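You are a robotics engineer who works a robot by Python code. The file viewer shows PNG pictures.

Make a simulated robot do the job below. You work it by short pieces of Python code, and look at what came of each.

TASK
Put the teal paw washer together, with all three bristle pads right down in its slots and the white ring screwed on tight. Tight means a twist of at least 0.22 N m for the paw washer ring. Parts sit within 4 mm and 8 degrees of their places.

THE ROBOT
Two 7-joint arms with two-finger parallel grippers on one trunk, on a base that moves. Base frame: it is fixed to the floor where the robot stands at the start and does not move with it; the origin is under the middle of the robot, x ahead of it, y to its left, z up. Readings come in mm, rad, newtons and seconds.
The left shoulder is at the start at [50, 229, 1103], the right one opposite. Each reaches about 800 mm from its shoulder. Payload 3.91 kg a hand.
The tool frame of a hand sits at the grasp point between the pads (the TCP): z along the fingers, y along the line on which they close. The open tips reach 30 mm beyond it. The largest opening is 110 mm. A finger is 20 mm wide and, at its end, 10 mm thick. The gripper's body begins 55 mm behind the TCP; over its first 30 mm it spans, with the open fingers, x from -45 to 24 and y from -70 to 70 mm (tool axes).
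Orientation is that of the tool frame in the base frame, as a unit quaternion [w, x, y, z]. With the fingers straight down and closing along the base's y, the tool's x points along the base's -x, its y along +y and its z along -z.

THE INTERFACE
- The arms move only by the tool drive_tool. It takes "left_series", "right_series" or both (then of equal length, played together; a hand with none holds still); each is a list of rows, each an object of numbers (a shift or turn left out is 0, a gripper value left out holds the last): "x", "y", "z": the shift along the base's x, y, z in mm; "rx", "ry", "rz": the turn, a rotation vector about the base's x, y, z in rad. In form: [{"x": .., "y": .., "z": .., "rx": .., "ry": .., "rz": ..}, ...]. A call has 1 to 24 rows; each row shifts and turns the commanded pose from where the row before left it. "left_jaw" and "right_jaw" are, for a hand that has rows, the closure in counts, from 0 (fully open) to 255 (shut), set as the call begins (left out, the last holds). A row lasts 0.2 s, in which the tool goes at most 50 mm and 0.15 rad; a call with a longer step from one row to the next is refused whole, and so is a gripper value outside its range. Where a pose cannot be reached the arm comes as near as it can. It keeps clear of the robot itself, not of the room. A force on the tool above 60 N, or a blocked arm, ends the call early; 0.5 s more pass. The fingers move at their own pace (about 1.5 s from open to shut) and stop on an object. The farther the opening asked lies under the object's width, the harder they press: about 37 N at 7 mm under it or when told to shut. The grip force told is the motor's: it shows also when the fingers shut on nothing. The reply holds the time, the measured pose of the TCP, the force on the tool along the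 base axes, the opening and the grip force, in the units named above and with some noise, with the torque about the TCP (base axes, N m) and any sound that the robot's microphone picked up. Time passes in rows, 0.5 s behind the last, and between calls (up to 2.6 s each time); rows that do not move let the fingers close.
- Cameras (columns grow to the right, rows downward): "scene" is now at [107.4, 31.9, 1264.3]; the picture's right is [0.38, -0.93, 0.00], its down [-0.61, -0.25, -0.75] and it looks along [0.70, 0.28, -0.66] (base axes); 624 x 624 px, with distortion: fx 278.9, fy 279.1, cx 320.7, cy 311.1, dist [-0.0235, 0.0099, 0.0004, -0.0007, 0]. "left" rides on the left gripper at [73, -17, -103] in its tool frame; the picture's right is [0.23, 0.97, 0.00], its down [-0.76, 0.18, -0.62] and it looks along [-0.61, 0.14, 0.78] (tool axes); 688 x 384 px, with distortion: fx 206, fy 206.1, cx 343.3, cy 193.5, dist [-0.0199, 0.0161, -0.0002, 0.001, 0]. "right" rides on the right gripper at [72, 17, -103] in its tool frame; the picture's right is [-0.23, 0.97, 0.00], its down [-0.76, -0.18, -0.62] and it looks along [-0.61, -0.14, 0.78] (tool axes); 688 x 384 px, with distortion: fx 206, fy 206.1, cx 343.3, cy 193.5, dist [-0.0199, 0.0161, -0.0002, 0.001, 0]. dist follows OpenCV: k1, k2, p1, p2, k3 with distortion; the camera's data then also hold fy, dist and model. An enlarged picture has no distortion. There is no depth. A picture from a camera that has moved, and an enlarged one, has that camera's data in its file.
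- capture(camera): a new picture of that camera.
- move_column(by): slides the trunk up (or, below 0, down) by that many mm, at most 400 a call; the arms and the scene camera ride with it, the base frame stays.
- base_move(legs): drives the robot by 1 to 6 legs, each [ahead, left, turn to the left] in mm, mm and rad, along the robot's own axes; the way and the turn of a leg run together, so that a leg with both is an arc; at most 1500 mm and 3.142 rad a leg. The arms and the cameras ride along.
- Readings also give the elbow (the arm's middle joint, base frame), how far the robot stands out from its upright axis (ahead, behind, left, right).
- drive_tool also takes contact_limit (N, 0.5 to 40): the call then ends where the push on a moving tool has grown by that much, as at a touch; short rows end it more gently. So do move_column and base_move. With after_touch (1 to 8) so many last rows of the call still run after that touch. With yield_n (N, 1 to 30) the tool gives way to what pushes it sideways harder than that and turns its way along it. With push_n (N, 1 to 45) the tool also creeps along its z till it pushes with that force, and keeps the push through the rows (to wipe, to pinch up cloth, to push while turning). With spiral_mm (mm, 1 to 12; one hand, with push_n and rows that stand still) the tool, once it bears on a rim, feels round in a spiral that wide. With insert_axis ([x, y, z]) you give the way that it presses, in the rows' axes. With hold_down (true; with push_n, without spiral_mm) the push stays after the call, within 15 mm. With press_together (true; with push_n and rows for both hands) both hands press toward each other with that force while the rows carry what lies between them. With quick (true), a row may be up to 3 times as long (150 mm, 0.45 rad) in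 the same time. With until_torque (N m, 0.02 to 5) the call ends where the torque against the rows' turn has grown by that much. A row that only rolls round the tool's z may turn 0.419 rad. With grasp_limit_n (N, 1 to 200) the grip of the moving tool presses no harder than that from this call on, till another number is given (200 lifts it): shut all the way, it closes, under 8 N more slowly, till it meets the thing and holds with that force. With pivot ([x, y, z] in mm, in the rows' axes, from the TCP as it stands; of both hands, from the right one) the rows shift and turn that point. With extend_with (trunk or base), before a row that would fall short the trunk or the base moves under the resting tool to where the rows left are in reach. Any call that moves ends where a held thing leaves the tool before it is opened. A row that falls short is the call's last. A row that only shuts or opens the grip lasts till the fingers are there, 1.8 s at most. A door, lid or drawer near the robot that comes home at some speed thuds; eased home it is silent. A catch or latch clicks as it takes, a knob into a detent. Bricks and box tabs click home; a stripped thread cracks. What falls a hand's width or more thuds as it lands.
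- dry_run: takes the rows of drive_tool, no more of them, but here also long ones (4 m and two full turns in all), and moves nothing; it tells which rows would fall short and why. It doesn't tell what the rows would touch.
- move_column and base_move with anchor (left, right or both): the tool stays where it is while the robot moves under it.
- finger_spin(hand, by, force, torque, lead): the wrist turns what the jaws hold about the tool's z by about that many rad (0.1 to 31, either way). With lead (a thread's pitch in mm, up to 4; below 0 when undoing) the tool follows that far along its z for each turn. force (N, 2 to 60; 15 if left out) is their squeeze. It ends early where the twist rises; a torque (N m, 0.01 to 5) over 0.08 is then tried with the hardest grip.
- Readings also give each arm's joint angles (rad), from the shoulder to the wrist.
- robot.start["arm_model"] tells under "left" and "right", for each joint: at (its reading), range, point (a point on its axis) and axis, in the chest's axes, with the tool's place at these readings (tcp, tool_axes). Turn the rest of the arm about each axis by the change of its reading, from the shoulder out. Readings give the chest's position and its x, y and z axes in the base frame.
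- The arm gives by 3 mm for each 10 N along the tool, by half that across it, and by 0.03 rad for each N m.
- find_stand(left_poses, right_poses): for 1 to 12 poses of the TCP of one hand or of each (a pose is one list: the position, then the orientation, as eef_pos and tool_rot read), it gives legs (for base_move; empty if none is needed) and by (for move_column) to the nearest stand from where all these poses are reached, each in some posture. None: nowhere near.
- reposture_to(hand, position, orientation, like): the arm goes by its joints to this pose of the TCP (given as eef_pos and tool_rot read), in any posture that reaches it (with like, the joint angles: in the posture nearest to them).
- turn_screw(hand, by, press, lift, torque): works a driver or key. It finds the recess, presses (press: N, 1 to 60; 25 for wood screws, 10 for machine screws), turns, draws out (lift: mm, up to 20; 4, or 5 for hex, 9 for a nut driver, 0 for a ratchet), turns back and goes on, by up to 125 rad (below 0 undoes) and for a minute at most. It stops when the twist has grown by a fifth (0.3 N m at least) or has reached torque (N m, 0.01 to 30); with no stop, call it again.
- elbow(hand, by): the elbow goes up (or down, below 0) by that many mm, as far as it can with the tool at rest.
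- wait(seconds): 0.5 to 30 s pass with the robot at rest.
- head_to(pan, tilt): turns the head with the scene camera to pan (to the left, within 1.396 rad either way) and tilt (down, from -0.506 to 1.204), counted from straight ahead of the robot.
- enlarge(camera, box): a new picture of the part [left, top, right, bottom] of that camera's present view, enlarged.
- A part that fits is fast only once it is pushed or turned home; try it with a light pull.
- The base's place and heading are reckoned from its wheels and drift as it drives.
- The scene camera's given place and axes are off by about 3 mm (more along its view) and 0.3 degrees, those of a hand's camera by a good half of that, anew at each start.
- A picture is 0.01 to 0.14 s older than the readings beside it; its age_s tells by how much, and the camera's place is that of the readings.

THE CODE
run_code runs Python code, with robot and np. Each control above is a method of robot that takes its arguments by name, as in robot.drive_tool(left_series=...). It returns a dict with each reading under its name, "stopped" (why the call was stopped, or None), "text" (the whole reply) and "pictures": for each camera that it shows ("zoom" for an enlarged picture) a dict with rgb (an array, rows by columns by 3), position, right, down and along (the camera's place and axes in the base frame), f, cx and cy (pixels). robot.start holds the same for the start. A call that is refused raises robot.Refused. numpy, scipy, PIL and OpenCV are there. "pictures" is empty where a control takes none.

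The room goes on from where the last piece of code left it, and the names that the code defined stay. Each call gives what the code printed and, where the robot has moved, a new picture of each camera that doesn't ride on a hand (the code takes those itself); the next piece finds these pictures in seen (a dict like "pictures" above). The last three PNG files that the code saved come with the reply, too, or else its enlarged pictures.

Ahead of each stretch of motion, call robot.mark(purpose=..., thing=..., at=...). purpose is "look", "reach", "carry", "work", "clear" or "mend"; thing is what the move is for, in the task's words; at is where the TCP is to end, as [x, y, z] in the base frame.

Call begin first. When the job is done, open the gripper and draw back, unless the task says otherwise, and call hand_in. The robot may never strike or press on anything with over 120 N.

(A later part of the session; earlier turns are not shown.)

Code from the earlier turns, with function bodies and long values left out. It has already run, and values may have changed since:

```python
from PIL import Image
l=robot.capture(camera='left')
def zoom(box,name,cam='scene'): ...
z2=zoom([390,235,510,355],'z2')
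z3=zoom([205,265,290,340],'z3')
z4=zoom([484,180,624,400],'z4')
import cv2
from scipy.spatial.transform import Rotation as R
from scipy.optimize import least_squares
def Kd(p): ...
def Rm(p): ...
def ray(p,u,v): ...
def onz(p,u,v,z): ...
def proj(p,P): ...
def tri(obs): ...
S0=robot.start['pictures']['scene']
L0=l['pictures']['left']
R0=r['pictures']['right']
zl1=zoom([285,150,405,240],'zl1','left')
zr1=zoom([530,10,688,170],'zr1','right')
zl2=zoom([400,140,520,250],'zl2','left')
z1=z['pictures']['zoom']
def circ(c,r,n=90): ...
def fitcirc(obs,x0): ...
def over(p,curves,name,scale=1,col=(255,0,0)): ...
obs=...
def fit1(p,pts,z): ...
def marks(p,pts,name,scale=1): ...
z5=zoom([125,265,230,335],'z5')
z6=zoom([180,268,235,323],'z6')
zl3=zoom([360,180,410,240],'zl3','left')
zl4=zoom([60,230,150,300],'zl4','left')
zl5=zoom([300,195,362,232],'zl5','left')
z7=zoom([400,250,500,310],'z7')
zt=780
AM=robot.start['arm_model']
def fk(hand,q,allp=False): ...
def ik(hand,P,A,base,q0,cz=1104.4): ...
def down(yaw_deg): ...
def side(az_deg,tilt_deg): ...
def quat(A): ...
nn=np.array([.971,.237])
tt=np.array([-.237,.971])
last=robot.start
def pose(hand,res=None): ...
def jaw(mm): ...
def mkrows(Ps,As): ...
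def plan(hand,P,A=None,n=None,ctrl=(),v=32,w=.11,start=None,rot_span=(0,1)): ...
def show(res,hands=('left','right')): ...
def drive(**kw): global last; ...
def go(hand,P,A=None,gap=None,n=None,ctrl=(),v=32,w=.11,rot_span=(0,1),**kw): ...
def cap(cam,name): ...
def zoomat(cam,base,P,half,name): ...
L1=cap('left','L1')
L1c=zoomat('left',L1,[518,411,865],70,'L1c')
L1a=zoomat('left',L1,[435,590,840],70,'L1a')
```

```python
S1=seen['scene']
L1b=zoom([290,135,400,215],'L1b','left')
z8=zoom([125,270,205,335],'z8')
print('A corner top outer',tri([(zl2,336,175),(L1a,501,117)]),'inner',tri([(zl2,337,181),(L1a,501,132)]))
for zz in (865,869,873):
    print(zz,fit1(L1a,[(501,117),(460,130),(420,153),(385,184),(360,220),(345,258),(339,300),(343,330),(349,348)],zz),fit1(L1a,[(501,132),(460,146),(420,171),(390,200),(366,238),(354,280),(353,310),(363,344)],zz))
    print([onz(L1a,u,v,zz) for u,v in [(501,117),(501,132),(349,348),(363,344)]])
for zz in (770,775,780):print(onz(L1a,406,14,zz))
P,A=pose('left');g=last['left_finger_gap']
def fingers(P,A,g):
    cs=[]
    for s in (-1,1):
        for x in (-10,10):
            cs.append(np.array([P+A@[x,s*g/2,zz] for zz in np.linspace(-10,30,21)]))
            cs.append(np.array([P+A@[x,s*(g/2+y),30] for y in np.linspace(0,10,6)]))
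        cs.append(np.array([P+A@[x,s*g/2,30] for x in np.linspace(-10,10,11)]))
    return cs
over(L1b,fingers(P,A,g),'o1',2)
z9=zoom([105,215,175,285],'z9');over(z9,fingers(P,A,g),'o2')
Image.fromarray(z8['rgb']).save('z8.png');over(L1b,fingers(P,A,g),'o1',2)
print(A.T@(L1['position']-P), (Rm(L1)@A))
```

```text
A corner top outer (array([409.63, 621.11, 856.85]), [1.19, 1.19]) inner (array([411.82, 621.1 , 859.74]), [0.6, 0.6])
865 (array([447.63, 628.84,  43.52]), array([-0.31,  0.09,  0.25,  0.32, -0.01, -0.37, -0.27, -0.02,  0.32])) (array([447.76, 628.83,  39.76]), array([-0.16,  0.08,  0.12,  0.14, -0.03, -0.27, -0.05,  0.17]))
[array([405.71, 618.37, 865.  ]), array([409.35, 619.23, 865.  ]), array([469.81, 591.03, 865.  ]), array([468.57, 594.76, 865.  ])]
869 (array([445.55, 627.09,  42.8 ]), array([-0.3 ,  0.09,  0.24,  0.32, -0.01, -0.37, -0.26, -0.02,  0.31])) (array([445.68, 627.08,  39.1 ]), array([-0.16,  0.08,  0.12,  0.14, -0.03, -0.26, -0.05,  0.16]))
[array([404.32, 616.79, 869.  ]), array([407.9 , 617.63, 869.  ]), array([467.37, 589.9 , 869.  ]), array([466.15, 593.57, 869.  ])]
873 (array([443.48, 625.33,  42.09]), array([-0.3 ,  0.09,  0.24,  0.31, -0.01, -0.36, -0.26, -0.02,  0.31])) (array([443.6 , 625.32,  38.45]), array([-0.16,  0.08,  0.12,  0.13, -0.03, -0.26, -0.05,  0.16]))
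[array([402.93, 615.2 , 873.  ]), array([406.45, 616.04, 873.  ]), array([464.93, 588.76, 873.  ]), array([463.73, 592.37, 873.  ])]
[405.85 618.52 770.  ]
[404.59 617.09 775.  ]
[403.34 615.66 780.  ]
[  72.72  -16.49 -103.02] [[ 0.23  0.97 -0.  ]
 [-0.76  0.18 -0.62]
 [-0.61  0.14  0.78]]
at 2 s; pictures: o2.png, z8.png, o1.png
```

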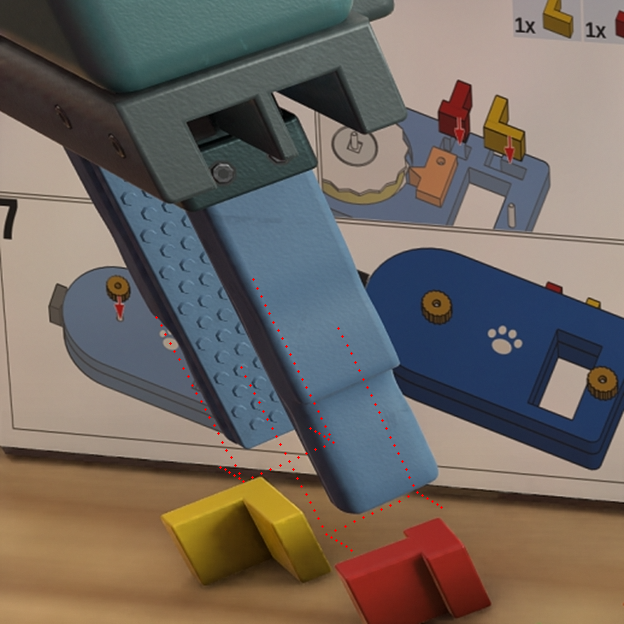

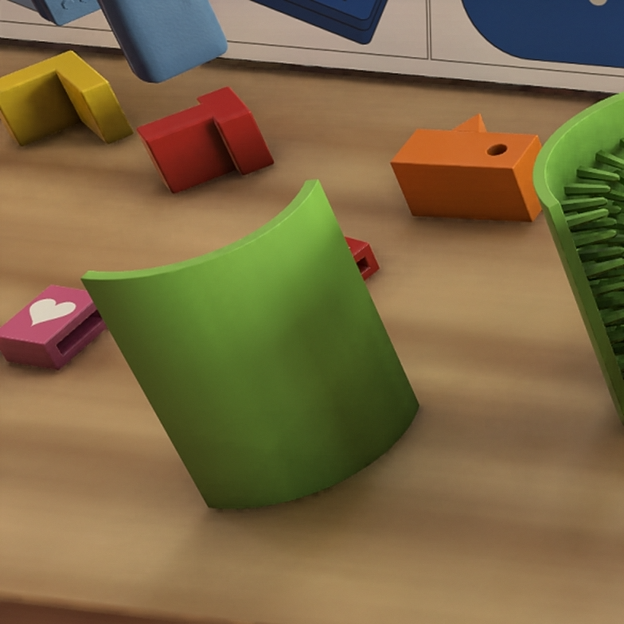

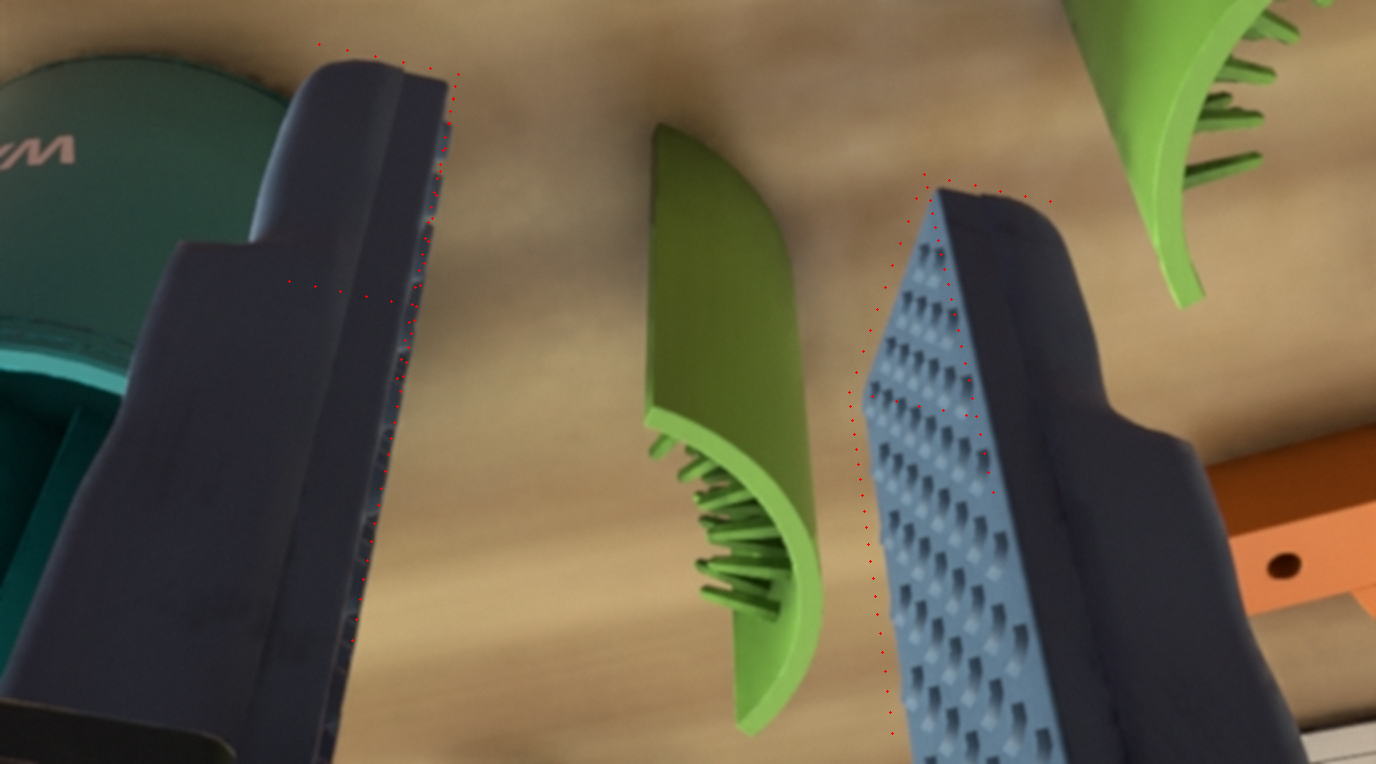

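```python
def camname(p):
    return p['cam']
for p in (S0,S1,z1,z2,z3,z4,z5,z6,z7,z8,z9): p['cam']='scene'
for p in (L0,zl1,zl2,zl3,zl4,zl5,L1,L1a,L1b,L1c): p['cam']='left'
for p in (R0,zr1): p['cam']='right'
def zoom(box,name,cam='scene'):
    z=robot.enlarge(camera=cam, box=box)['pictures']['zoom'];z['cam']=cam
    Image.fromarray(z['rgb']).save(name+'.png'); return z
def cap(cam,name=None):
    p=robot.capture(camera=cam)['pictures'][cam];p['cam']=cam
    if name: Image.fromarray(p['rgb']).save(name+'.png')
    return p
CAL={c:np.zeros(6) for c in ('scene','left','right')}
def C(p,cal=None):
    e=(cal or CAL)[p['cam']];M=Rm(p);q=dict(p)
    q['position']=np.array(p['position'])+M.T@e[:3]
    M2=R.from_rotvec(np.radians(e[3:6])).as_matrix()@M
    q['right'],q['down'],q['along']=M2;return q
F={'A_tno':[(zl2,336,175),(L1a,501,117),(z8,81,279)],
'A_tni':[(zl2,337,181),(L1a,501,132),(z8,88,271)],
'A_tfo':[(L1a,349,348),(z8,318,180)],
'A_tfi':[(L1a,363,344),(z8,306,182)],
'A_bno':[(L1a,406,14),(z8,208,507),(zl2,269,80)],
'B_tno':[(z6,173,236),(zl3,345,211),(L1b,326,203)],
'B_tni':[(z6,190,232),(zl3,337,219),(L1b,322,211)],
'B_bno':[(z6,293,569),(zl3,304,25),(L1b,330,61)],
'B_tfo':[(z6,326,56),(L1b,375.5,368)],
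'orange':[(z6,97,153),(zl3,541,299),(L1b,642,283)],
'tab':[(L1c,62,161),(zr1,181,288),(L0,258,193),(S0,311,323)],
'hub':[(z3,368,115),(zr1,480,356)],
'heart':[(z8,52,312),(zl2,401,183),(L1,476,129)],
'fl1':[(z6,491,250),(zl5,539,214)],'fl2':[(z6,533,213),(zl5,524,268)],
'nr1':[(zl5,235,94),(L1c,270,125)],'nr2':[(zl5,312,72),(L1c,304,104)]}
P1,A1=pose('left');g1=35.3
KN=[(z9,243,450,P1+A1@[10,g1/2+.7,30]),(L1b,223.5,40.5,P1+A1@[10,-g1/2-.7,30]),(L1b,468.5,93.5,P1+A1@[10,g1/2+.7,30]),(L1b,431,200,P1+A1@[-10,g1/2+.7,30])]
def bundle(F,KN,verbose=True):
    names=list(F);X0=np.array([tri(F[k])[0] for k in names]);cams=list(CAL)
    sig={'scene':[3,3,5,.3,.3,.3],'left':[1.5,1.5,2.5,.17,.17,.17],'right':[1.5,1.5,2.5,.17,.17,.17]}
    def rr(p,u,v,X,cal):
        q=C(p,cal);d=np.linalg.norm(X-q['position']);dz=(X-q['position'])@q['along']
        s=np.hypot(1.2,(0.3+0.001*d)*q['f']/dz);return (proj(q,X)[0]-[u,v])/s
    def res(x):
        cal={c:x[6*i:6*i+6] for i,c in enumerate(cams)};X=x[18:].reshape(-1,3);o=[cal[c]/sig[c] for c in cams]
        for k,Xk in zip(names,X):
            for p,u,v in F[k]: o.append(rr(p,u,v,Xk,cal))
        for p,u,v,Xk in KN:o.append(rr(p,u,v,Xk,cal))
        return np.concatenate(o)
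    s=least_squares(res,np.r_[np.zeros(18),X0.ravel()],loss='soft_l1')
    cal={c:s.x[6*i:6*i+6] for i,c in enumerate(cams)};X=dict(zip(names,s.x[18:].reshape(-1,3)))
    if verbose:
        print(cal,'rms',np.sqrt(np.mean(s.fun**2)))
        for k in names: print(k,X[k],[round(float(np.linalg.norm(rr(*o,X[k],cal))),1) for o in F[k]])
        print([round(float(np.linalg.norm(rr(*o,cal))),1) for o in KN])
    return cal,X
CAL,X=bundle(F,KN)
```

```text
{'scene': array([ 1.71,  2.39, -3.55,  0.4 , -0.01,  0.18]), 'left': array([-1.25, -0.43,  1.67, -0.18, -0.49,  0.19]), 'right': array([ 0.43,  0.72,  0.12,  0.06, -0.02, -0.04])} rms 0.4756936333220484
A_tno [407.42 621.54 856.74] [0.8, 0.4, 0.2]
A_tni [410.58 622.28 857.76] [0.5, 0.2, 0.3]
A_tfo [473.08 593.89 857.06] [0.2, 0.3]
A_tfi [472.09 597.97 856.26] [0.1, 0.1]
A_bno [407.06 621.96 760.1 ] [0.4, 0.2, 0.7]
B_tno [490.38 516.06 856.69] [0.5, 0.7, 0.4]
B_tni [493.95 514.81 856.19] [0.1, 0.8, 0.7]
B_bno [490.51 517.02 758.89] [0.2, 0.5, 0.3]
B_tfo [560.24 532.58 856.22] [0.1, 0.0]
orange [581.5  647.64 783.52] [0.1, 0.4, 0.3]
tab [581.   246.74 759.85] [0.4, 0.7, 0.7, 1.0]
hub [685.42 482.99 782.13] [0.2, 0.2]
heart [454.87 743.99 768.53] [0.4, 0.2, 0.7]
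fl1 [513.7  451.05 856.03] [0.0, 0.0]
fl2 [529.73 452.31 854.74] [0.1, 0.1]
nr1 [498.7  389.94 853.64] [0.6, 0.7]
nr2 [490.58 402.55 853.72] [0.2, 0.2]
[0.2, 0.6, 0.3, 0.9]
at 2 s; pictures: none, as the robot has not moved
```

```python
robot.mark(purpose='reach',thing='bristle pad',at=[434,594,873])
go('left',[434.4,593.5,915],down(67.3),gap=26,ctrl=[[434,593,975]])
L2=cap('left','L2');P2,A2=pose('left');g2=last['left_finger_gap']
L2a=zoomat('left',L2,[435,600,845],75,'L2a')
z10=zoom([120,250,205,335],'z10')
```

```text
t 3.3 stopped None
left [432.9 595.  914.5] yaw 67.4 z [   -6.     1. -1000.] F [-0.1, 0.7, -0.1] T [0.01, 0.02, 0.02] gap 25.5 grip 0.1
  > left joints allow a turn about the tool's z of: [2.443, -4.014]
at 3 s; pictures: scene, L2.png, L2a.png, z10.png
```

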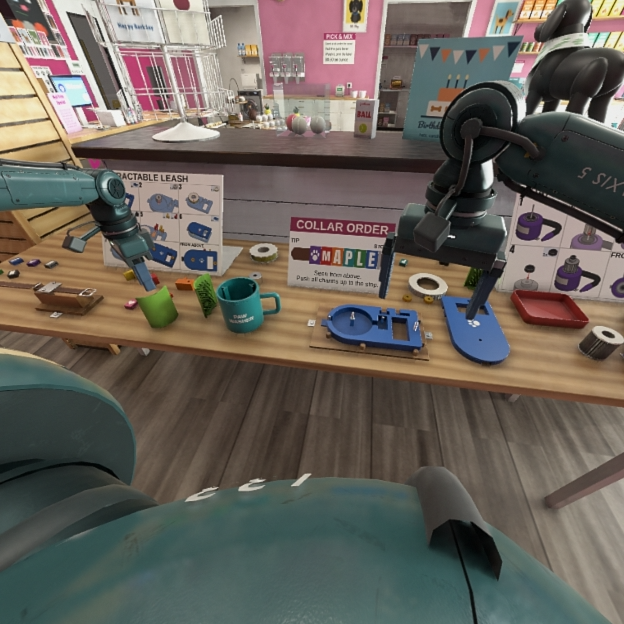

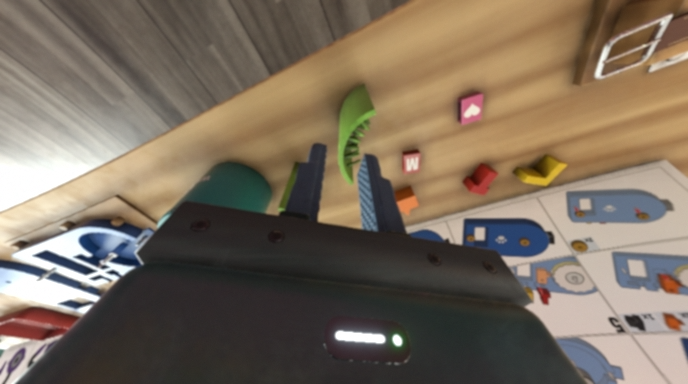

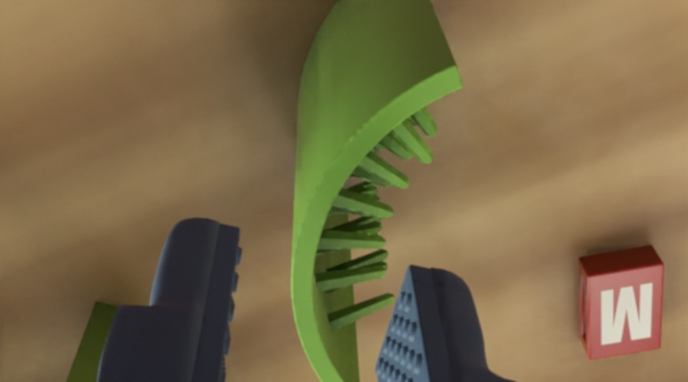

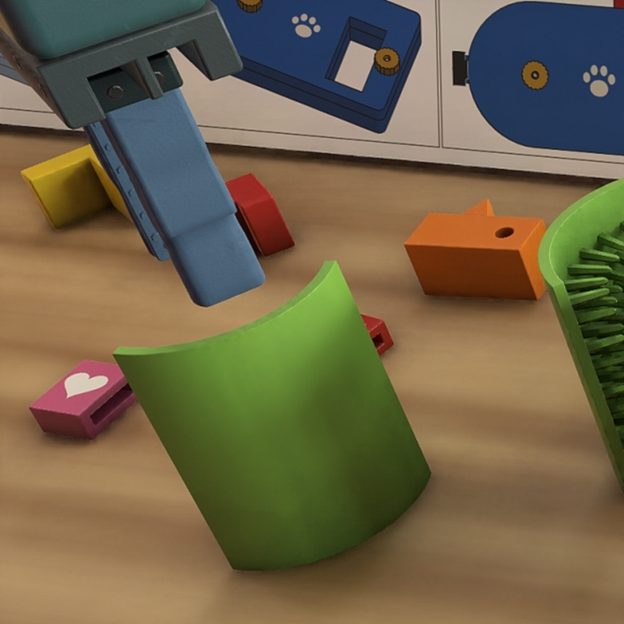

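```python
L2b=zoom([255,78,455,190],'L2b','left')
L2c=zoom([300,140,400,196],'L2c','left')
for p in (L2,L2a,L2b,L2c): print(p['position'],np.array(p['along'])*1000,np.array(p['right'])*1000,p['f'],p['cx'],p['cy'])
print([proj(C(L2b),X[k])[0] for k in ('A_tno','A_tni','A_tfo','A_tfi','A_bno')])
```

```text
[ 361.1  605.9 1017.4] [ 612.1 -101.5 -784.3] [164.4 986.4   0.7] 206.0 343.3 193.5
[ 361.1  605.9 1017.4] [ 612.1 -101.5 -784.3] [164.4 986.4   0.7] 932.5 313.9 447.7
[ 361.1  605.9 1017.4] [ 612.1 -101.5 -784.3] [164.4 986.4   0.7] 698.8 304.7 394.0
[ 361.1  605.9 1017.4] [ 612.1 -101.5 -784.3] [164.4 986.4   0.7] 1402.7 298.5 364.9
[array([411.31,  94.74]), array([416.2 , 110.53]), array([326.63, 357.14]), array([340.64, 350.64]), array([375.29,   9.79])]
at 3 s; pictures: L2b.png, L2c.png
```

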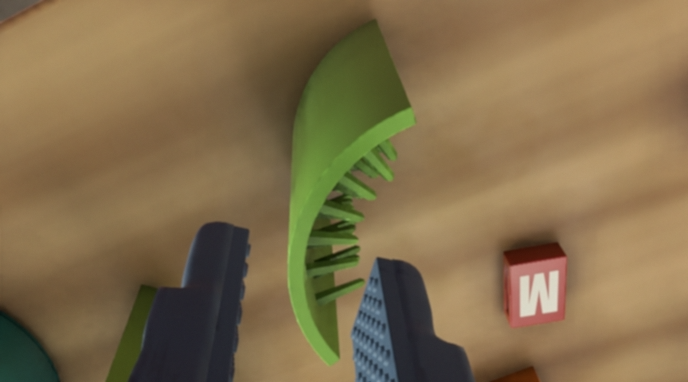

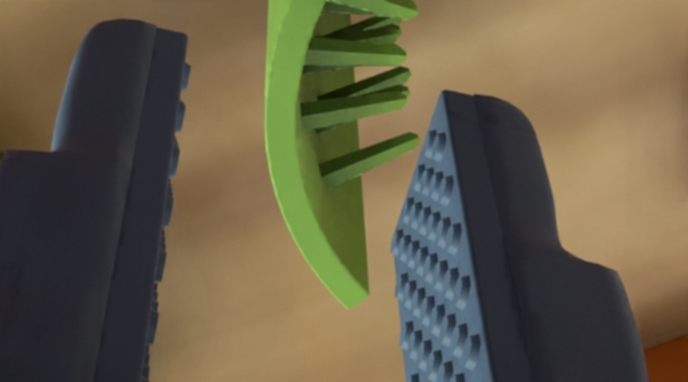

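```python
F0={'scene':278.9,'left':206.,'right':206.}
CAL={c:np.zeros(9) for c in ('scene','left','right')}
def C(p,cal=None):
    e=(cal or CAL)[p['cam']];M=Rm(p);q=dict(p)
    q['position']=np.array(p['position'])+M.T@e[:3]
    M2=R.from_rotvec(np.radians(e[3:6])).as_matrix()@M
    q['right'],q['down'],q['along']=M2;k=p['f']/F0[p['cam']]
    q['f']=p['f']*(1+e[6]/100);q['fy']=p.get('fy',p['f'])*(1+e[6]/100);q['cx']=p['cx']+k*e[7];q['cy']=p['cy']+k*e[8]
    return q
def bundle(F,KN,verbose=True):
    names=list(F);X0=np.array([tri(F[k])[0] for k in names]);cams=list(CAL)
    sig={'scene':[3,3,5,.3,.3,.3,.7,1.5,1.5],'left':[1.5,1.5,2.5,.2,.2,.2,.7,1.5,1.5],'right':[1.5,1.5,2.5,.2,.2,.2,.7,1.5,1.5]}
    def rr(p,u,v,X,cal,cache=None):
        if cache is not None:
            if id(p) not in cache: cache[id(p)]=C(p,cal)
            q=cache[id(p)]
        else:q=C(p,cal)
        d=np.linalg.norm(X-q['position']);dz=(X-q['position'])@q['along']
        s=np.hypot(1.2,(0.3+0.001*d)*q['f']/dz);return (proj(q,X)[0]-[u,v])/s
    def res(x):
        cal={c:x[9*i:9*i+9] for i,c in enumerate(cams)};X=x[27:].reshape(-1,3);o=[cal[c]/sig[c] for c in cams];ch={}
        for k,Xk in zip(names,X):
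            for p,u,v in F[k]: o.append(rr(p,u,v,Xk,cal,ch))
        for p,u,v,Xk in KN:o.append(rr(p,u,v,Xk,cal,ch))
        return np.concatenate(o)
    s=least_squares(res,np.r_[np.zeros(27),X0.ravel()],max_nfev=15)
    cal={c:s.x[9*i:9*i+9] for i,c in enumerate(cams)};X=dict(zip(names,s.x[27:].reshape(-1,3)))
    if verbose:
        print(cal,'rms',np.sqrt(np.mean(s.fun**2)))
        for k in names: print(k,X[k],[round(float(np.linalg.norm(rr(*o,X[k],cal))),1) for o in F[k]])
        print([round(float(np.linalg.norm(rr(*o,cal))),1) for o in KN])
    return cal,X
F['A_tno'].append((L2a,456,65));F['A_tni'].append((L2a,462,87));F['A_tfo'].append((L2c,351,308));F['A_tfi'].append((L2c,369,294));F['A_bno'].append((L2b,375,19))
F['W1']=[(L1a,542,282),(L2a,664,263)];F['W2']=[(L1a,526,351),(L2a,659,347)];F['W3']=[(L1a,469,352),(L2a,590,359)]
F['heart'].append((L2,472,111))
KN+=[(L2c,186,33,P2+A2@[10,-g2/2-.7,30]),(L2c,444,90,P2+A2@[10,g2/2+.7,30]),(L2c,391,248,P2+A2@[-10,g2/2+.7,30])]
CAL,X=bundle(F,KN)
```

```text
{'scene': array([-0.98,  3.56,  0.31,  0.06, -0.04,  0.11,  0.13,  0.09, -0.51]), 'left': array([-1.51, -2.97,  0.24,  0.12, -0.09,  0.01,  1.23, -2.8 , -1.07]), 'right': array([ 0.58,  0.45, -0.16,  0.05, -0.05, -0.03, -0.04, -1.09, -0.84])} rms 0.7205254448626999
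A_tno [409.15 622.09 857.45] [1.0, 1.3, 0.4, 0.6]
A_tni [412.29 622.73 858.69] [0.3, 1.0, 0.3, 0.8]
A_tfo [475.12 595.55 857.25] [1.3, 0.2, 0.9]
A_tfi [473.06 598.57 857.68] [0.7, 0.3, 0.5]
A_bno [410.02 622.99 761.6 ] [1.1, 0.8, 0.7, 1.0]
B_tno [491.48 517.83 857.08] [0.7, 0.6, 0.8]
B_tni [495.02 516.6  856.6 ] [0.3, 1.0, 1.1]
B_bno [492.79 519.59 759.53] [0.3, 0.7, 0.4]
B_tfo [561.3  534.35 856.61] [0.3, 0.2]
orange [582.83 648.49 785.39] [0.2, 0.5, 0.3]
tab [582.77 249.94 759.69] [0.3, 0.7, 0.5, 1.1]
hub [685.98 484.71 783.84] [0.3, 0.3]
heart [456.25 741.12 772.58] [0.5, 0.4, 0.6, 0.5]
fl1 [515.51 453.72 855.69] [0.1, 0.1]
fl2 [531.6  455.04 854.41] [0.0, 0.0]
nr1 [498.72 392.65 854.59] [0.9, 0.9]
nr2 [490.72 405.15 854.6 ] [0.4, 0.4]
W1 [498.03 684.74 777.27] [1.0, 0.8]
W2 [523.52 683.89 781.89] [0.3, 0.2]
W3 [527.08 665.   777.52] [1.0, 0.8]
[0.7, 2.3, 2.1, 3.1, 2.3, 2.7, 2.5]
at 3 s; pictures: none, as the robot has not moved
```

```python
P0_,A0_=pose('left',robot.start)
for p,P,A in ((L0,P0_,A0_),(L1,P1,A1),(L2,P2,A2)):
    print(A.T@(p['position']-P), np.degrees(R.from_matrix(Rm(p)@A).as_rotvec()))
Pr,Ar=pose('right',robot.start);print(Ar.T@(R0['position']-Pr), np.degrees(R.from_matrix(Rm(R0)@Ar).as_rotvec()))
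print(last['text'])
print(robot.capture(camera='left')['text'])
print([ (p['position'],np.array(p['along'])*1000) for p in (S0,S1,seen['scene'],z10)])
```

```text
[  71.73  -18.16 -104.04] [ 32.41  25.8  -73.8 ]
[  72.72  -16.49 -103.02] [ 32.47  25.68 -73.77]
[  71.08  -17.65 -102.46] [ 32.64  25.87 -73.75]
[  73.6   15.7 -102.7] [ 27.34  34.54 -98.77]
clock: 3.3
left_eef_pos: [432.9, 595.0, 914.5]
left_tool_rot: [-0.003, 0.196, 0.981, 0.0]
left_wrist_force: [-0.1, 0.7, -0.1]
left_wrist_torque: [0.01, 0.02, 0.02]
left_finger_gap: 25.5
left_finger_force: 0.1
left_joint angles: [-0.789, 1.983, 0.365, 1.176, 2.033, -1.278, -0.627]
left_elbow: [156.4, 510.6, 1183.7]
right_eef_pos: [442.1, 4.5, 1037.7]
right_tool_rot: [0.0, 0.0, 1.0, 0.0]
right_wrist_force: [0.7, -0.6, 0.9]
right_wrist_torque: [0.02, 0.0, -0.03]
right_finger_gap: 110.3
right_finger_force: 0.0
right_joint angles: [1.712, 0.204, -1.356, 1.506, -1.445, 1.82, -1.81]
right_elbow: [353.0, -273.3, 1151.6]
left joints allow a turn about the tool's z of: [2.443, -4.014]
trunk travel left (down, up): [-323.0, 180.0]
robot x, y, heading: [3.3, -0.6, -0.002]
stands out: [487.0, 295.0, 655.0, 335.0]
chest position: [-0.2, 0.8, 1104.4]
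chest axes: [[1.0, 0.0, -0.0001], [0.0, 1.0, 0.0], [0.0001, 0.0, 1.0]]
head pan, tilt: [0.387, 0.717]
taken
[(array([ 107.4,   31.9, 1264.3]), array([ 697.9,  284.9, -657. ])), (array([ 107.2,   31.9, 1264.3]), array([ 698. ,  284.9, -657. ])), (array([ 107.4,   31.9, 1264.3]), array([ 697.9,  284.9, -657.1])), (array([ 107.4,   31.9, 1264.3]), array([ 697.9,  284.9, -657.1]))]
at 3 s; pictures: none, as the robot has not moved
```

```python
MT={'left':(np.array([72.3,-17.2,-103.1]),R.from_rotvec(np.radians([32.5,25.78,-73.77])).as_matrix()),
    'right':(np.array([72.5,16.6,-102.9]),R.from_rotvec(np.radians([27.34,34.54,-98.77])).as_matrix())}
def tool(p):
    t,M=MT[p['cam']];A=Rm(p).T@M;return np.array(p['position'])-A@t,A
def TP(p,v):
    P,A=tool(p);return P+A@np.array(v,float)
e=.7
KN=[(z9,243,450,TP(L1,[10,g1/2+e,30])),(L1b,223.5,40.5,TP(L1,[10,-g1/2-e,30])),(L1b,468.5,93.5,TP(L1,[10,g1/2+e,30])),(L1b,431,200,TP(L1,[-10,g1/2+e,30])),
(L2c,186,33,TP(L2,[10,-g2/2-e,30])),(L2c,444,90,TP(L2,[10,g2/2+e,30])),(L2c,391,248,TP(L2,[-10,g2/2+e,30]))]
CAL,X=bundle(F,KN)
outer=[(L2a,456,65),(L2a,420,83),(L2a,380,111),(L2a,343,150),(L2a,313,200),(L2a,297,245),(L2c,265,130),(L2c,275,195),(L2c,305,258),(L2c,351,308)]
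inner=[(L2a,462,87),(L2a,420,110),(L2a,385,137),(L2a,352,175),(L2a,326,222),(L2a,315,270),(L2c,369,294)]
def fitarc(obs,z):
    P=np.array([onz(C(p),u,v,z)[:2] for p,u,v in obs])
    a=np.linalg.lstsq(np.c_[2*P,np.ones(len(P))],(P**2).sum(1),rcond=None)[0]
    s=least_squares(lambda x:np.linalg.norm(P-x[:2],axis=1)-x[2],[a[0],a[1],np.sqrt(a[2]+a[0]**2+a[1]**2)])
    return s.x,np.degrees(np.arctan2(*(P[[0,-1]]-s.x[:2]).T[::-1])),s.fun
for zz in (856,859): print(fitarc(outer,zz),fitarc(inner,zz))
print(tool(L2))
```

```text
{'scene': array([-1.59,  3.9 , -0.4 ,  0.02, -0.05,  0.13,  0.2 , -0.02, -0.39]), 'left': array([-1.46, -2.69,  0.32,  0.12, -0.09,  0.01,  1.16, -2.82, -1.11]), 'right': array([ 0.61,  0.5 , -0.27,  0.05, -0.06, -0.04, -0.08, -1.15, -0.93])} rms 0.5338703709031495
A_tno [409.25 622.1  857.94] [1.0, 1.3, 0.4, 0.7]
A_tni [412.39 622.73 859.18] [0.3, 1.0, 0.3, 0.9]
A_tfo [475.14 595.6  857.75] [1.3, 0.2, 0.9]
A_tfi [473.08 598.61 858.19] [0.6, 0.3, 0.5]
A_bno [410.16 623.05 762.05] [1.1, 0.8, 0.7, 1.1]
B_tno [491.48 517.91 857.58] [0.6, 0.6, 0.8]
B_tni [495.02 516.69 857.1 ] [0.3, 1.0, 1.0]
B_bno [492.88 519.7  760.  ] [0.2, 0.6, 0.4]
B_tfo [561.25 534.42 857.16] [0.3, 0.2]
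orange [582.86 648.54 785.92] [0.2, 0.5, 0.3]
tab [582.85 250.12 760.14] [0.3, 0.7, 0.5, 1.1]
hub [685.99 484.71 784.52] [0.3, 0.3]
heart [456.3  741.06 773.12] [0.5, 0.4, 0.6, 0.6]
fl1 [515.41 453.78 856.27] [0.1, 0.1]
fl2 [531.5  455.11 854.99] [0.0, 0.0]
nr1 [498.84 392.78 854.94] [0.8, 0.9]
nr2 [490.84 405.28 854.95] [0.4, 0.4]
W1 [497.98 684.65 778.  ] [1.0, 0.8]
W2 [523.46 683.82 782.56] [0.2, 0.2]
W3 [527.05 664.98 778.14] [1.0, 0.8]
[1.2, 0.1, 0.3, 0.8, 0.2, 0.3, 0.5]
(array([453.15, 632.38,  44.03]), array([-166.79,  -57.  ]), array([ 0.07,  0.04,  0.06, -0.09, -0.27, -0.11,  0.15,  0.26,  0.15,
       -0.26])) (array([453.56, 633.3 ,  40.9 ]), array([-165.52,  -58.38]), array([ 0.01, -0.04,  0.02, -0.02,  0.08, -0.06,  0.01]))
(array([451.38, 631.86,  43.2 ]), array([-166.79,  -57.  ]), array([ 0.07,  0.04,  0.06, -0.09, -0.26, -0.11,  0.14,  0.26,  0.15,
       -0.26])) (array([451.78, 632.76,  40.13]), array([-165.52,  -58.38]), array([ 0.01, -0.04,  0.02, -0.02,  0.08, -0.06,  0.01]))
(array([434.13, 594.11, 914.06]), array([[-0.92,  0.38, -0.  ],
       [ 0.38,  0.92,  0.  ],
       [ 0.  , -0.  , -1.  ]]))
at 3 s; pictures: none, as the robot has not moved
```

```python
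def oncyl(p,u,v,c,r,far=True):
    o,d=ray(C(p),u,v);a=d[:2]@d[:2];b=2*d[:2]@(o[:2]-c);cc=(o[:2]-c)@(o[:2]-c)-r*r
    t=(-b+(1 if far else -1)*np.sqrt(b*b-4*a*cc))/2/a;return o+t*d
def centre_from(c1,c2,r,side):
    m=(c1[:2]+c2[:2])/2;d=c2[:2]-c1[:2];h=np.linalg.norm(d)/2;nrm=side*np.array([-d[1],d[0]])/2/h
    return m-nrm*np.sqrt(r*r-h*h),np.degrees(np.arctan2(nrm[1],nrm[0])),2*h
cB=centre_from(X['B_tno'],X['B_tfo'],43.5,1);print(cB)
for q in ((283,135),(247,156),(219,179),(200,205)): print(oncyl(z6,*q,cB[0],40.2))
print(oncyl(L2c,320,163,np.array([452,632]),40.2))
rimobs=[[(z3,*q) for q in obs[0][1]],[(zl5,*q) for q in [(81,215),(105,150),(160,97),(240,60),(340,48),(450,66),(550,125),(600,195),(608,250),(590,305)]],[(L1c,*q) for q in [(409,89),(360,77),(300,75),(250,90),(217,122),(205,170),(215,215),(245,256)]]]
inobs=[[(zl5,*q) for q in [(102,215),(122,155),(170,110),(245,74),(340,63),(445,80),(535,132),(579,200),(583,255),(560,315)]],[(L1c,*q) for q in [(407,100),(360,89),(300,89),(255,104),(228,131),(216,170),(225,212),(258,256)]]]
for zz in (860,864,868):
    print(zz,[fitarc(o,zz)[0] for o in rimobs+inobs])
```

```text
(array([532.04, 502.19]), np.float64(103.31294460878524), np.float64(71.69944093423437))
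[547.05 539.49 843.24]
[537.55 542.01 842.82]
[528.21 542.21 842.47]
[519.38 540.35 841.61]
[464.08 593.66 837.57]
860 [array([528.7 , 421.59,  49.65]), array([528.89, 419.08,  49.81]), array([525.29, 416.87,  48.75]), array([528.16, 418.74,  45.78]), array([525.69, 416.73,  44.92])]
864 [array([524.47, 417.71,  49.15]), array([524.8 , 418.38,  49.11]), array([521.95, 418.55,  47.96]), array([524.08, 418.05,  45.14]), array([522.35, 418.41,  44.19])]
868 [array([520.25, 413.83,  48.66]), array([520.71, 417.68,  48.41]), array([518.61, 420.23,  47.17]), array([520.  , 417.36,  44.5 ]), array([519.  , 420.09,  43.47])]
at 3 s; pictures: none, as the robot has not moved
```

```python
def here(hand):
    return tool(cap(hand))
def go(hand,P,A=None,gap=None,n=None,ctrl=(),v=32,w=.11,rot_span=(0,1),pre=0,**kw):
    kw[hand+'_series']=[{}]*pre+plan(hand,P,A,n,ctrl,v,w,start=here(hand),rot_span=rot_span)
    if gap is not None: kw[hand+'_jaw']=jaw(gap)
    r_=drive(**kw);P,A=here(hand);print(' cam-derived',P,'yaw',round(np.degrees(np.arctan2(A[1,1],A[0,1])),2),np.round(A[:,2]*1000));return r_
robot.mark(purpose='reach',thing='bristle pad',at=[436.5,593.7,875.5])
go('left',[436.5,593.7,875.5],down(68),n=4)
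drive(left_series=[{'z':0}],left_jaw=255)
L3=cap('left');L3b=zoom([255,78,455,215],'L3b','left');z11=zoom([120,250,205,335],'z11')
```

```text
t 4.6 stopped None
left [435.5 592.8 875. ] yaw 67.99 z [    5.     3. -1000.] F [-0.1, 0.2, 0.2] T [0.01, 0.01, 0.01] gap 25.5 grip 0.1
  > left joints allow a turn about the tool's z of: [2.443, -3.84]
 cam-derived [436.14 595.15 875.12] yaw 68.04 [    6.     4. -1000.]
t 5.3 stopped None
left [435.9 592.8 875.1] yaw 67.99 z [    5.     3. -1000.] F [0.6, 0.7, 0.7] T [-0.02, -0.04, -0.01] gap 4.2 grip 37.0
  > left joints allow a turn about the tool's z of: [2.443, -3.84]
at 5 s; pictures: scene, L3b.png, z11.png
```

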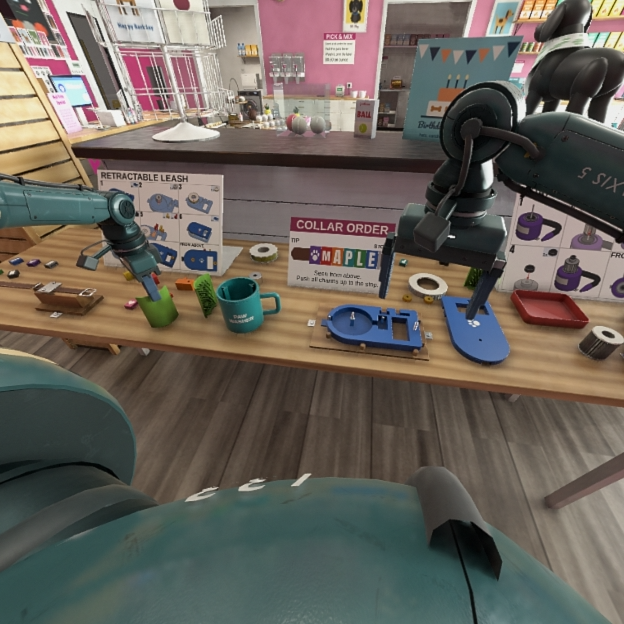

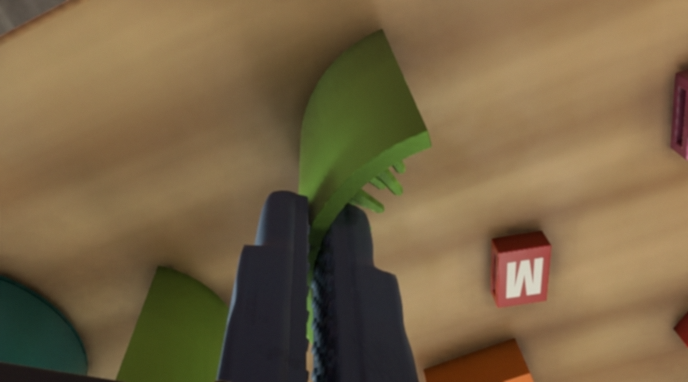

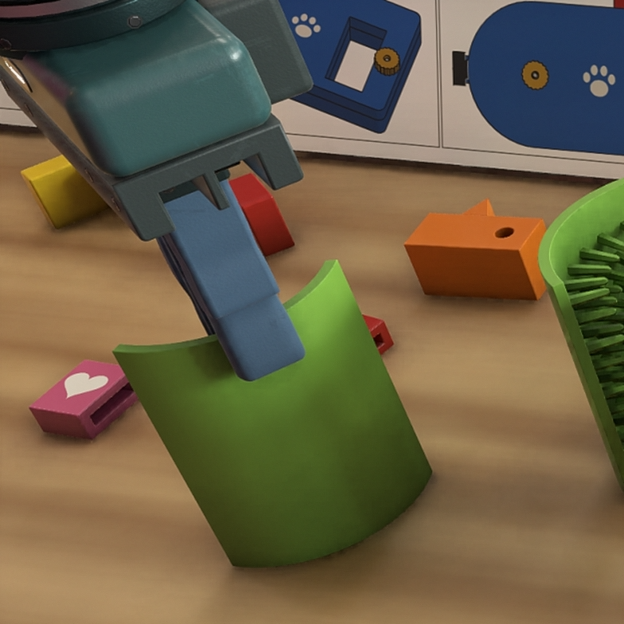

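```python
print(tool(L3)[0],np.round(tool(L3)[1][:,2]*1000),pose('left')[0])
def fkw(hand,res=None):
    res=res or last;P,A=fk(hand,res[hand+'_joint angles']);Ch=np.array(res['chest axes']).T
    return np.array(res['chest position'])+Ch@P,Ch@A
print(fkw('left')[0],np.round(fkw('left')[1][:,2]*1000))
print(robot.capture(camera='left').keys(), robot.capture(camera='left')['taken'])
print(robot.dry_run(left_series=[{'z':0}])['text'])
```

```text
[436.45 595.05 875.13] [    6.     4. -1000.] [435.9 592.8 875.1]
[435.71 594.56 875.99] [    5.     4. -1000.]
dict_keys(['stopped', 'text', 'taken', 'pictures']) 
every row is in reach
at 5 s; pictures: scene
```

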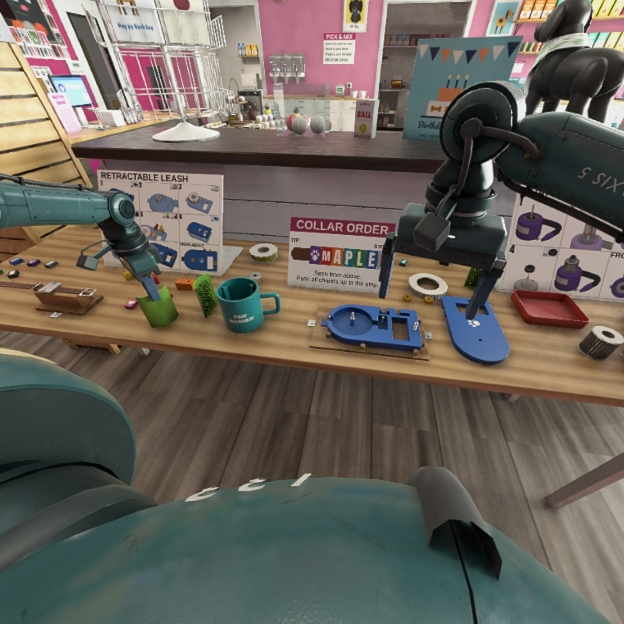

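```python
P3,A3=tool(L3)
inh=lambda P,A,Xw:A.T@(Xw-P)
for nm,(u,v,zz) in dict(bno=(382,30,761),tno=(428,128,858),tni=(431,147,858)).items(): print(nm,inh(P3,A3,onz(C(L3b),u,v,zz)))
for nm,(u,v,zz) in dict(bno=(232,566,761),tno=(113,352,858),tfo=(336,260,858)).items(): print('scene',nm,inh(P3,A3,onz(C(z11),u,v,zz)))
def padmodel(sgn,off=0,ztop=17.3,H=97,half=54.7,rg=41.3):
    # sgn=+1: concave side toward tool +y
    a=np.radians(np.linspace(-half,half,31)+off);cs=[]
    for r_,zz in ((43.5,ztop),(40.2,ztop),(43.5,ztop+H),(40.2,ztop+H)):
        cs.append(np.c_[r_*np.sin(a),sgn*(rg-r_*np.cos(a)),np.full(31,zz)])
    for i in (0,-1): cs.append(np.linspace(cs[0][i],cs[2][i],15))
    return cs
def W(P,A,cs): return [P+c@A.T for c in cs]
def simulate(hand,rows):
    P,A=here(hand);out=[(P,A)]
    for r_ in rows:
        P=P+np.array([r_.get(k,0) for k in 'xyz']);A=R.from_rotvec([r_.get(k,0) for k in ('rx','ry','rz')]).as_matrix()@A;out.append((P,A))
    return out
rows=plan('left',[525.4,377,987],down(92),ctrl=[[436,595,1000],[440,590,1030],[525,377,1040]],start=here('left'),rot_span=(.2,.9))
for P,A in simulate('left',rows):
    b=W(P,A,padmodel(1))[2]
    print(P,'bottom',round(b[:,2].min()),'dB',round(np.linalg.norm(b[:,:2]-cB[0],axis=1).min()-44),'dcup',round(np.linalg.norm(b[:,:2]-[524,418],axis=1).min()-49))
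print(robot.dry_run(left_series=rows)['text'])
over(C(L3b),W(P3,A3,padmodel(1)),'o1',2)
```

```text
bno [ 35.07  17.6  114.08]
tno [36.99 16.12 17.06]
tni [33.29 18.2  17.09]
scene bno [ 35.62  17.16 114.08]
scene tno [35.23 16.41 17.07]
scene tfo [-35.89  15.4   17.38]
[436.45 595.05 875.13] bottom 761 dB 66 dcup 135
[436.43 594.98 890.91] bottom 777 dB 66 dcup 135
[436.91 593.77 922.44] bottom 808 dB 65 dcup 133
[439.1  588.62 953.45] bottom 839 dB 60 dcup 128
[444.73 575.18 981.22] bottom 867 dB 47 dcup 115
[ 454.05  552.64 1000.95] bottom 887 dB 25 dcup 92
[ 465.16  525.52 1012.48] bottom 898 dB -1 dcup 64
[ 476.83  496.84 1018.47] bottom 904 dB -26 dcup 34
[ 488.66  467.66 1020.56] bottom 906 dB -21 dcup 4
[ 500.48  438.44 1019.25] bottom 905 dB 5 dcup -27
[ 512.12  409.63 1013.9 ] bottom 900 dB 33 dcup -41
[ 522.76  383.34 1000.68] bottom 886 dB 61 dcup -13
[525.4 377.  987. ] bottom 873 dB 67 dcup -6
every row is in reach
at 5 s; pictures: scene, o1.png
```

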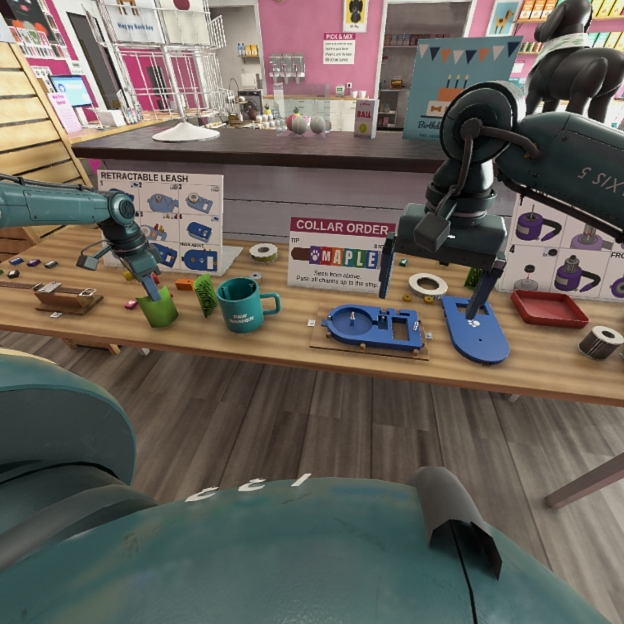

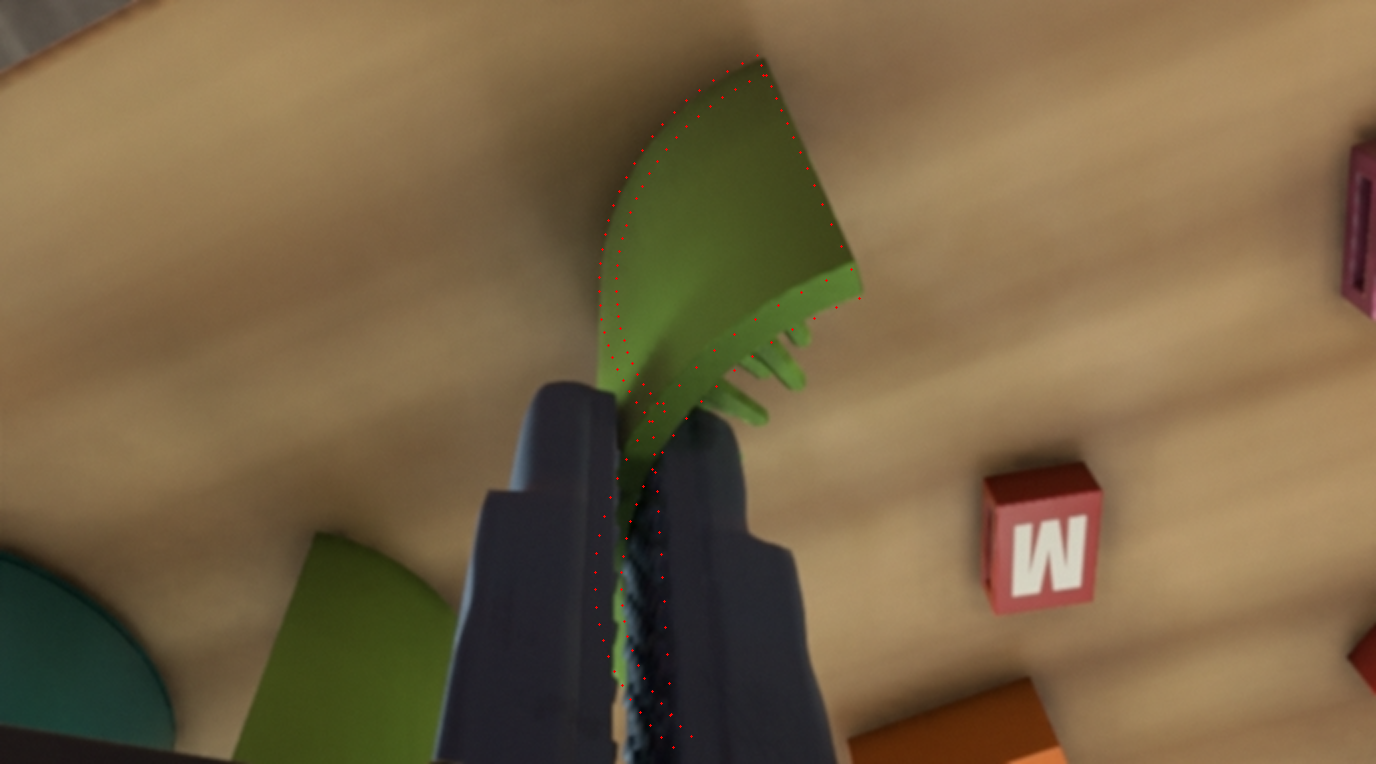

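```python
robot.mark(purpose='carry',thing='bristle pad',at=[525.4,377,896])
drive(left_series=rows)
L4=cap('left');P4,A4=tool(L4);print(P4,np.round(A4[:,2]*1000))
L4b=zoom([310,85,430,175],'L4b','left');z12=zoom([200,225,290,315],'z12')
over(C(L4b),W(P4,A4,padmodel(1))+[circ([524,418.3,863.5],48.7),circ([524,418.3,863.5],44.7)],'o1',2)
```

```text
t 8.1 stopped None
left [524.4 375.4 989. ] yaw 91.95 z [   -4.    -2. -1000.] F [-0.5, 1.0, -0.8] T [-0.03, 0.01, 0.0] gap 4.0 grip 36.8
  > left joints allow a turn about the tool's z of: [3.316, -2.793]
[524.09 374.58 988.64] [   -3.    -1. -1000.]
at 8 s; pictures: scene, L4b.png, z12.png, o1.png
```

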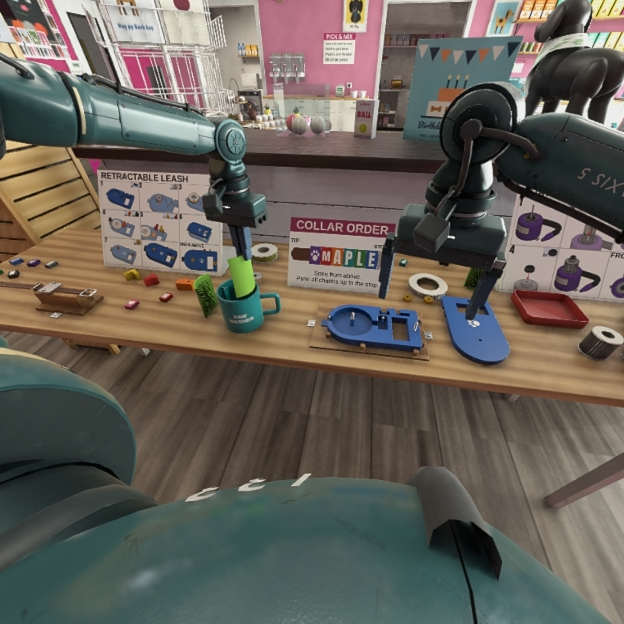

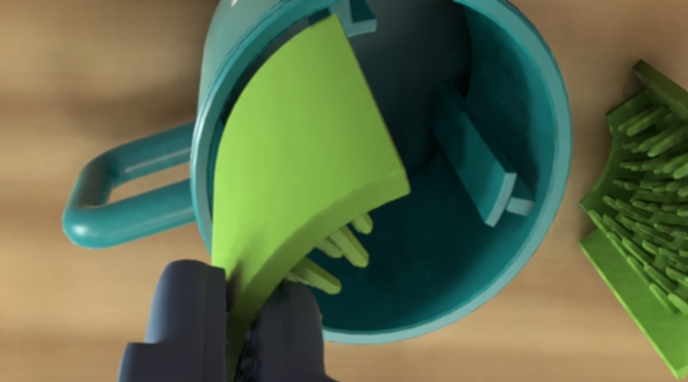

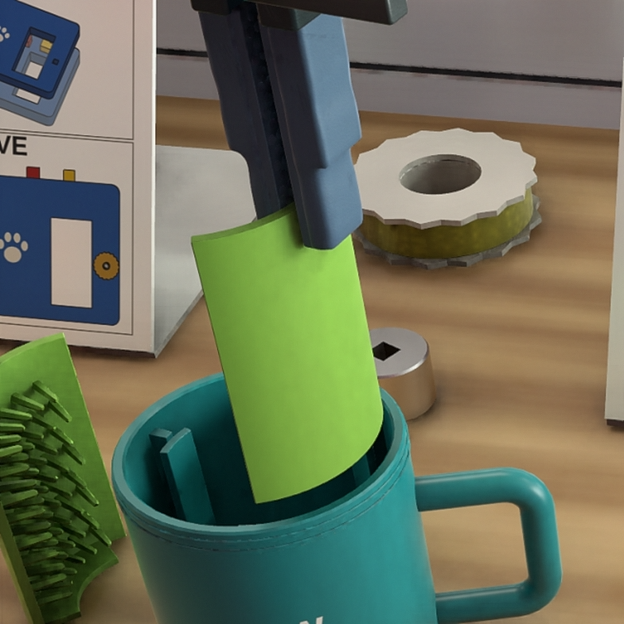

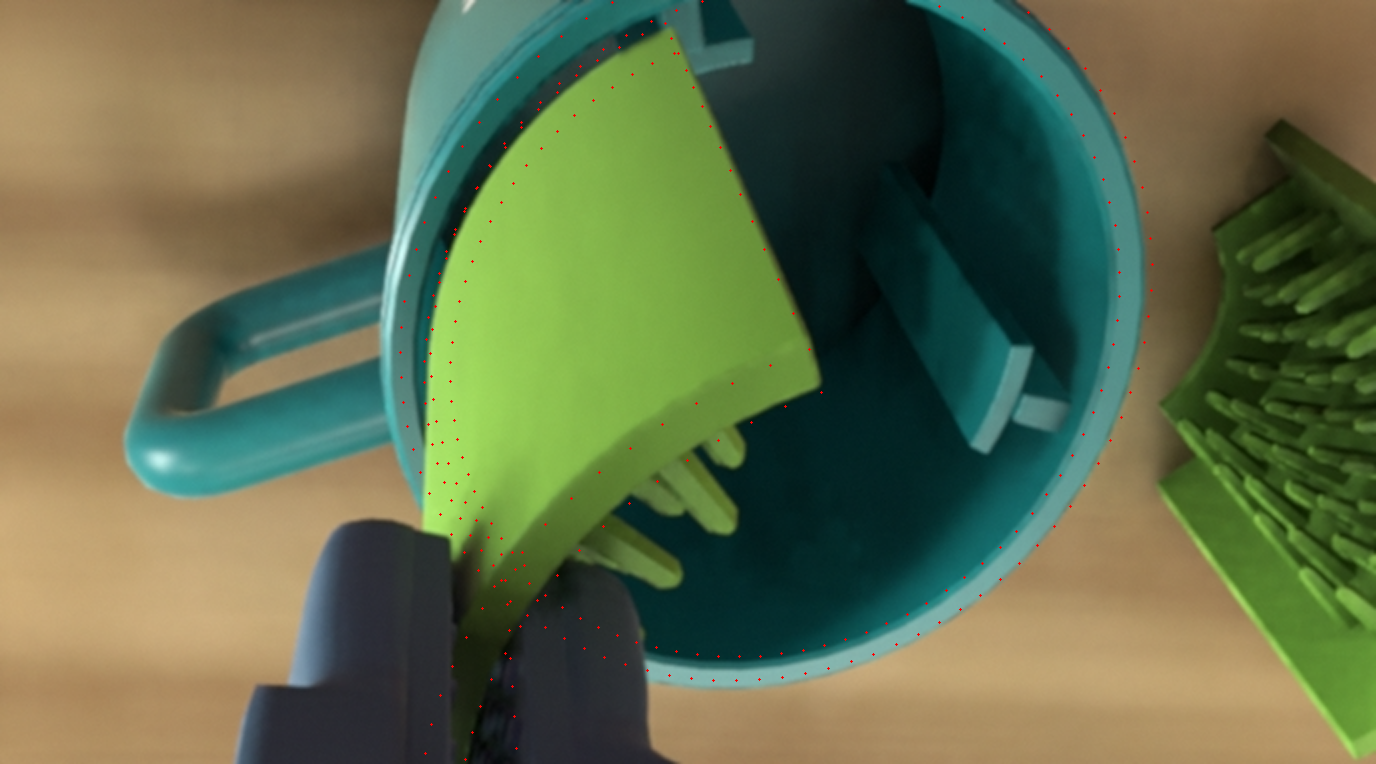

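```python
L4c=zoom([325,66,435,128],'L4c','left')
L4d=zoom([385,92,495,165],'L4d','left')
def up(p,name,scale=2,box=None,gamma=1):
    im=p['rgb'] if box is None else p['rgb'][box[1]:box[3],box[0]:box[2]]
    im=(255*(im/255.)**gamma).astype(np.uint8)
    Image.fromarray(cv2.resize(im,None,fx=scale,fy=scale,interpolation=cv2.INTER_CUBIC)).save(name+'.png')
up(L4c,'u1',2,gamma=.7)
```

```text
at 8 s; pictures: L4c.png, L4d.png, u1.png
```

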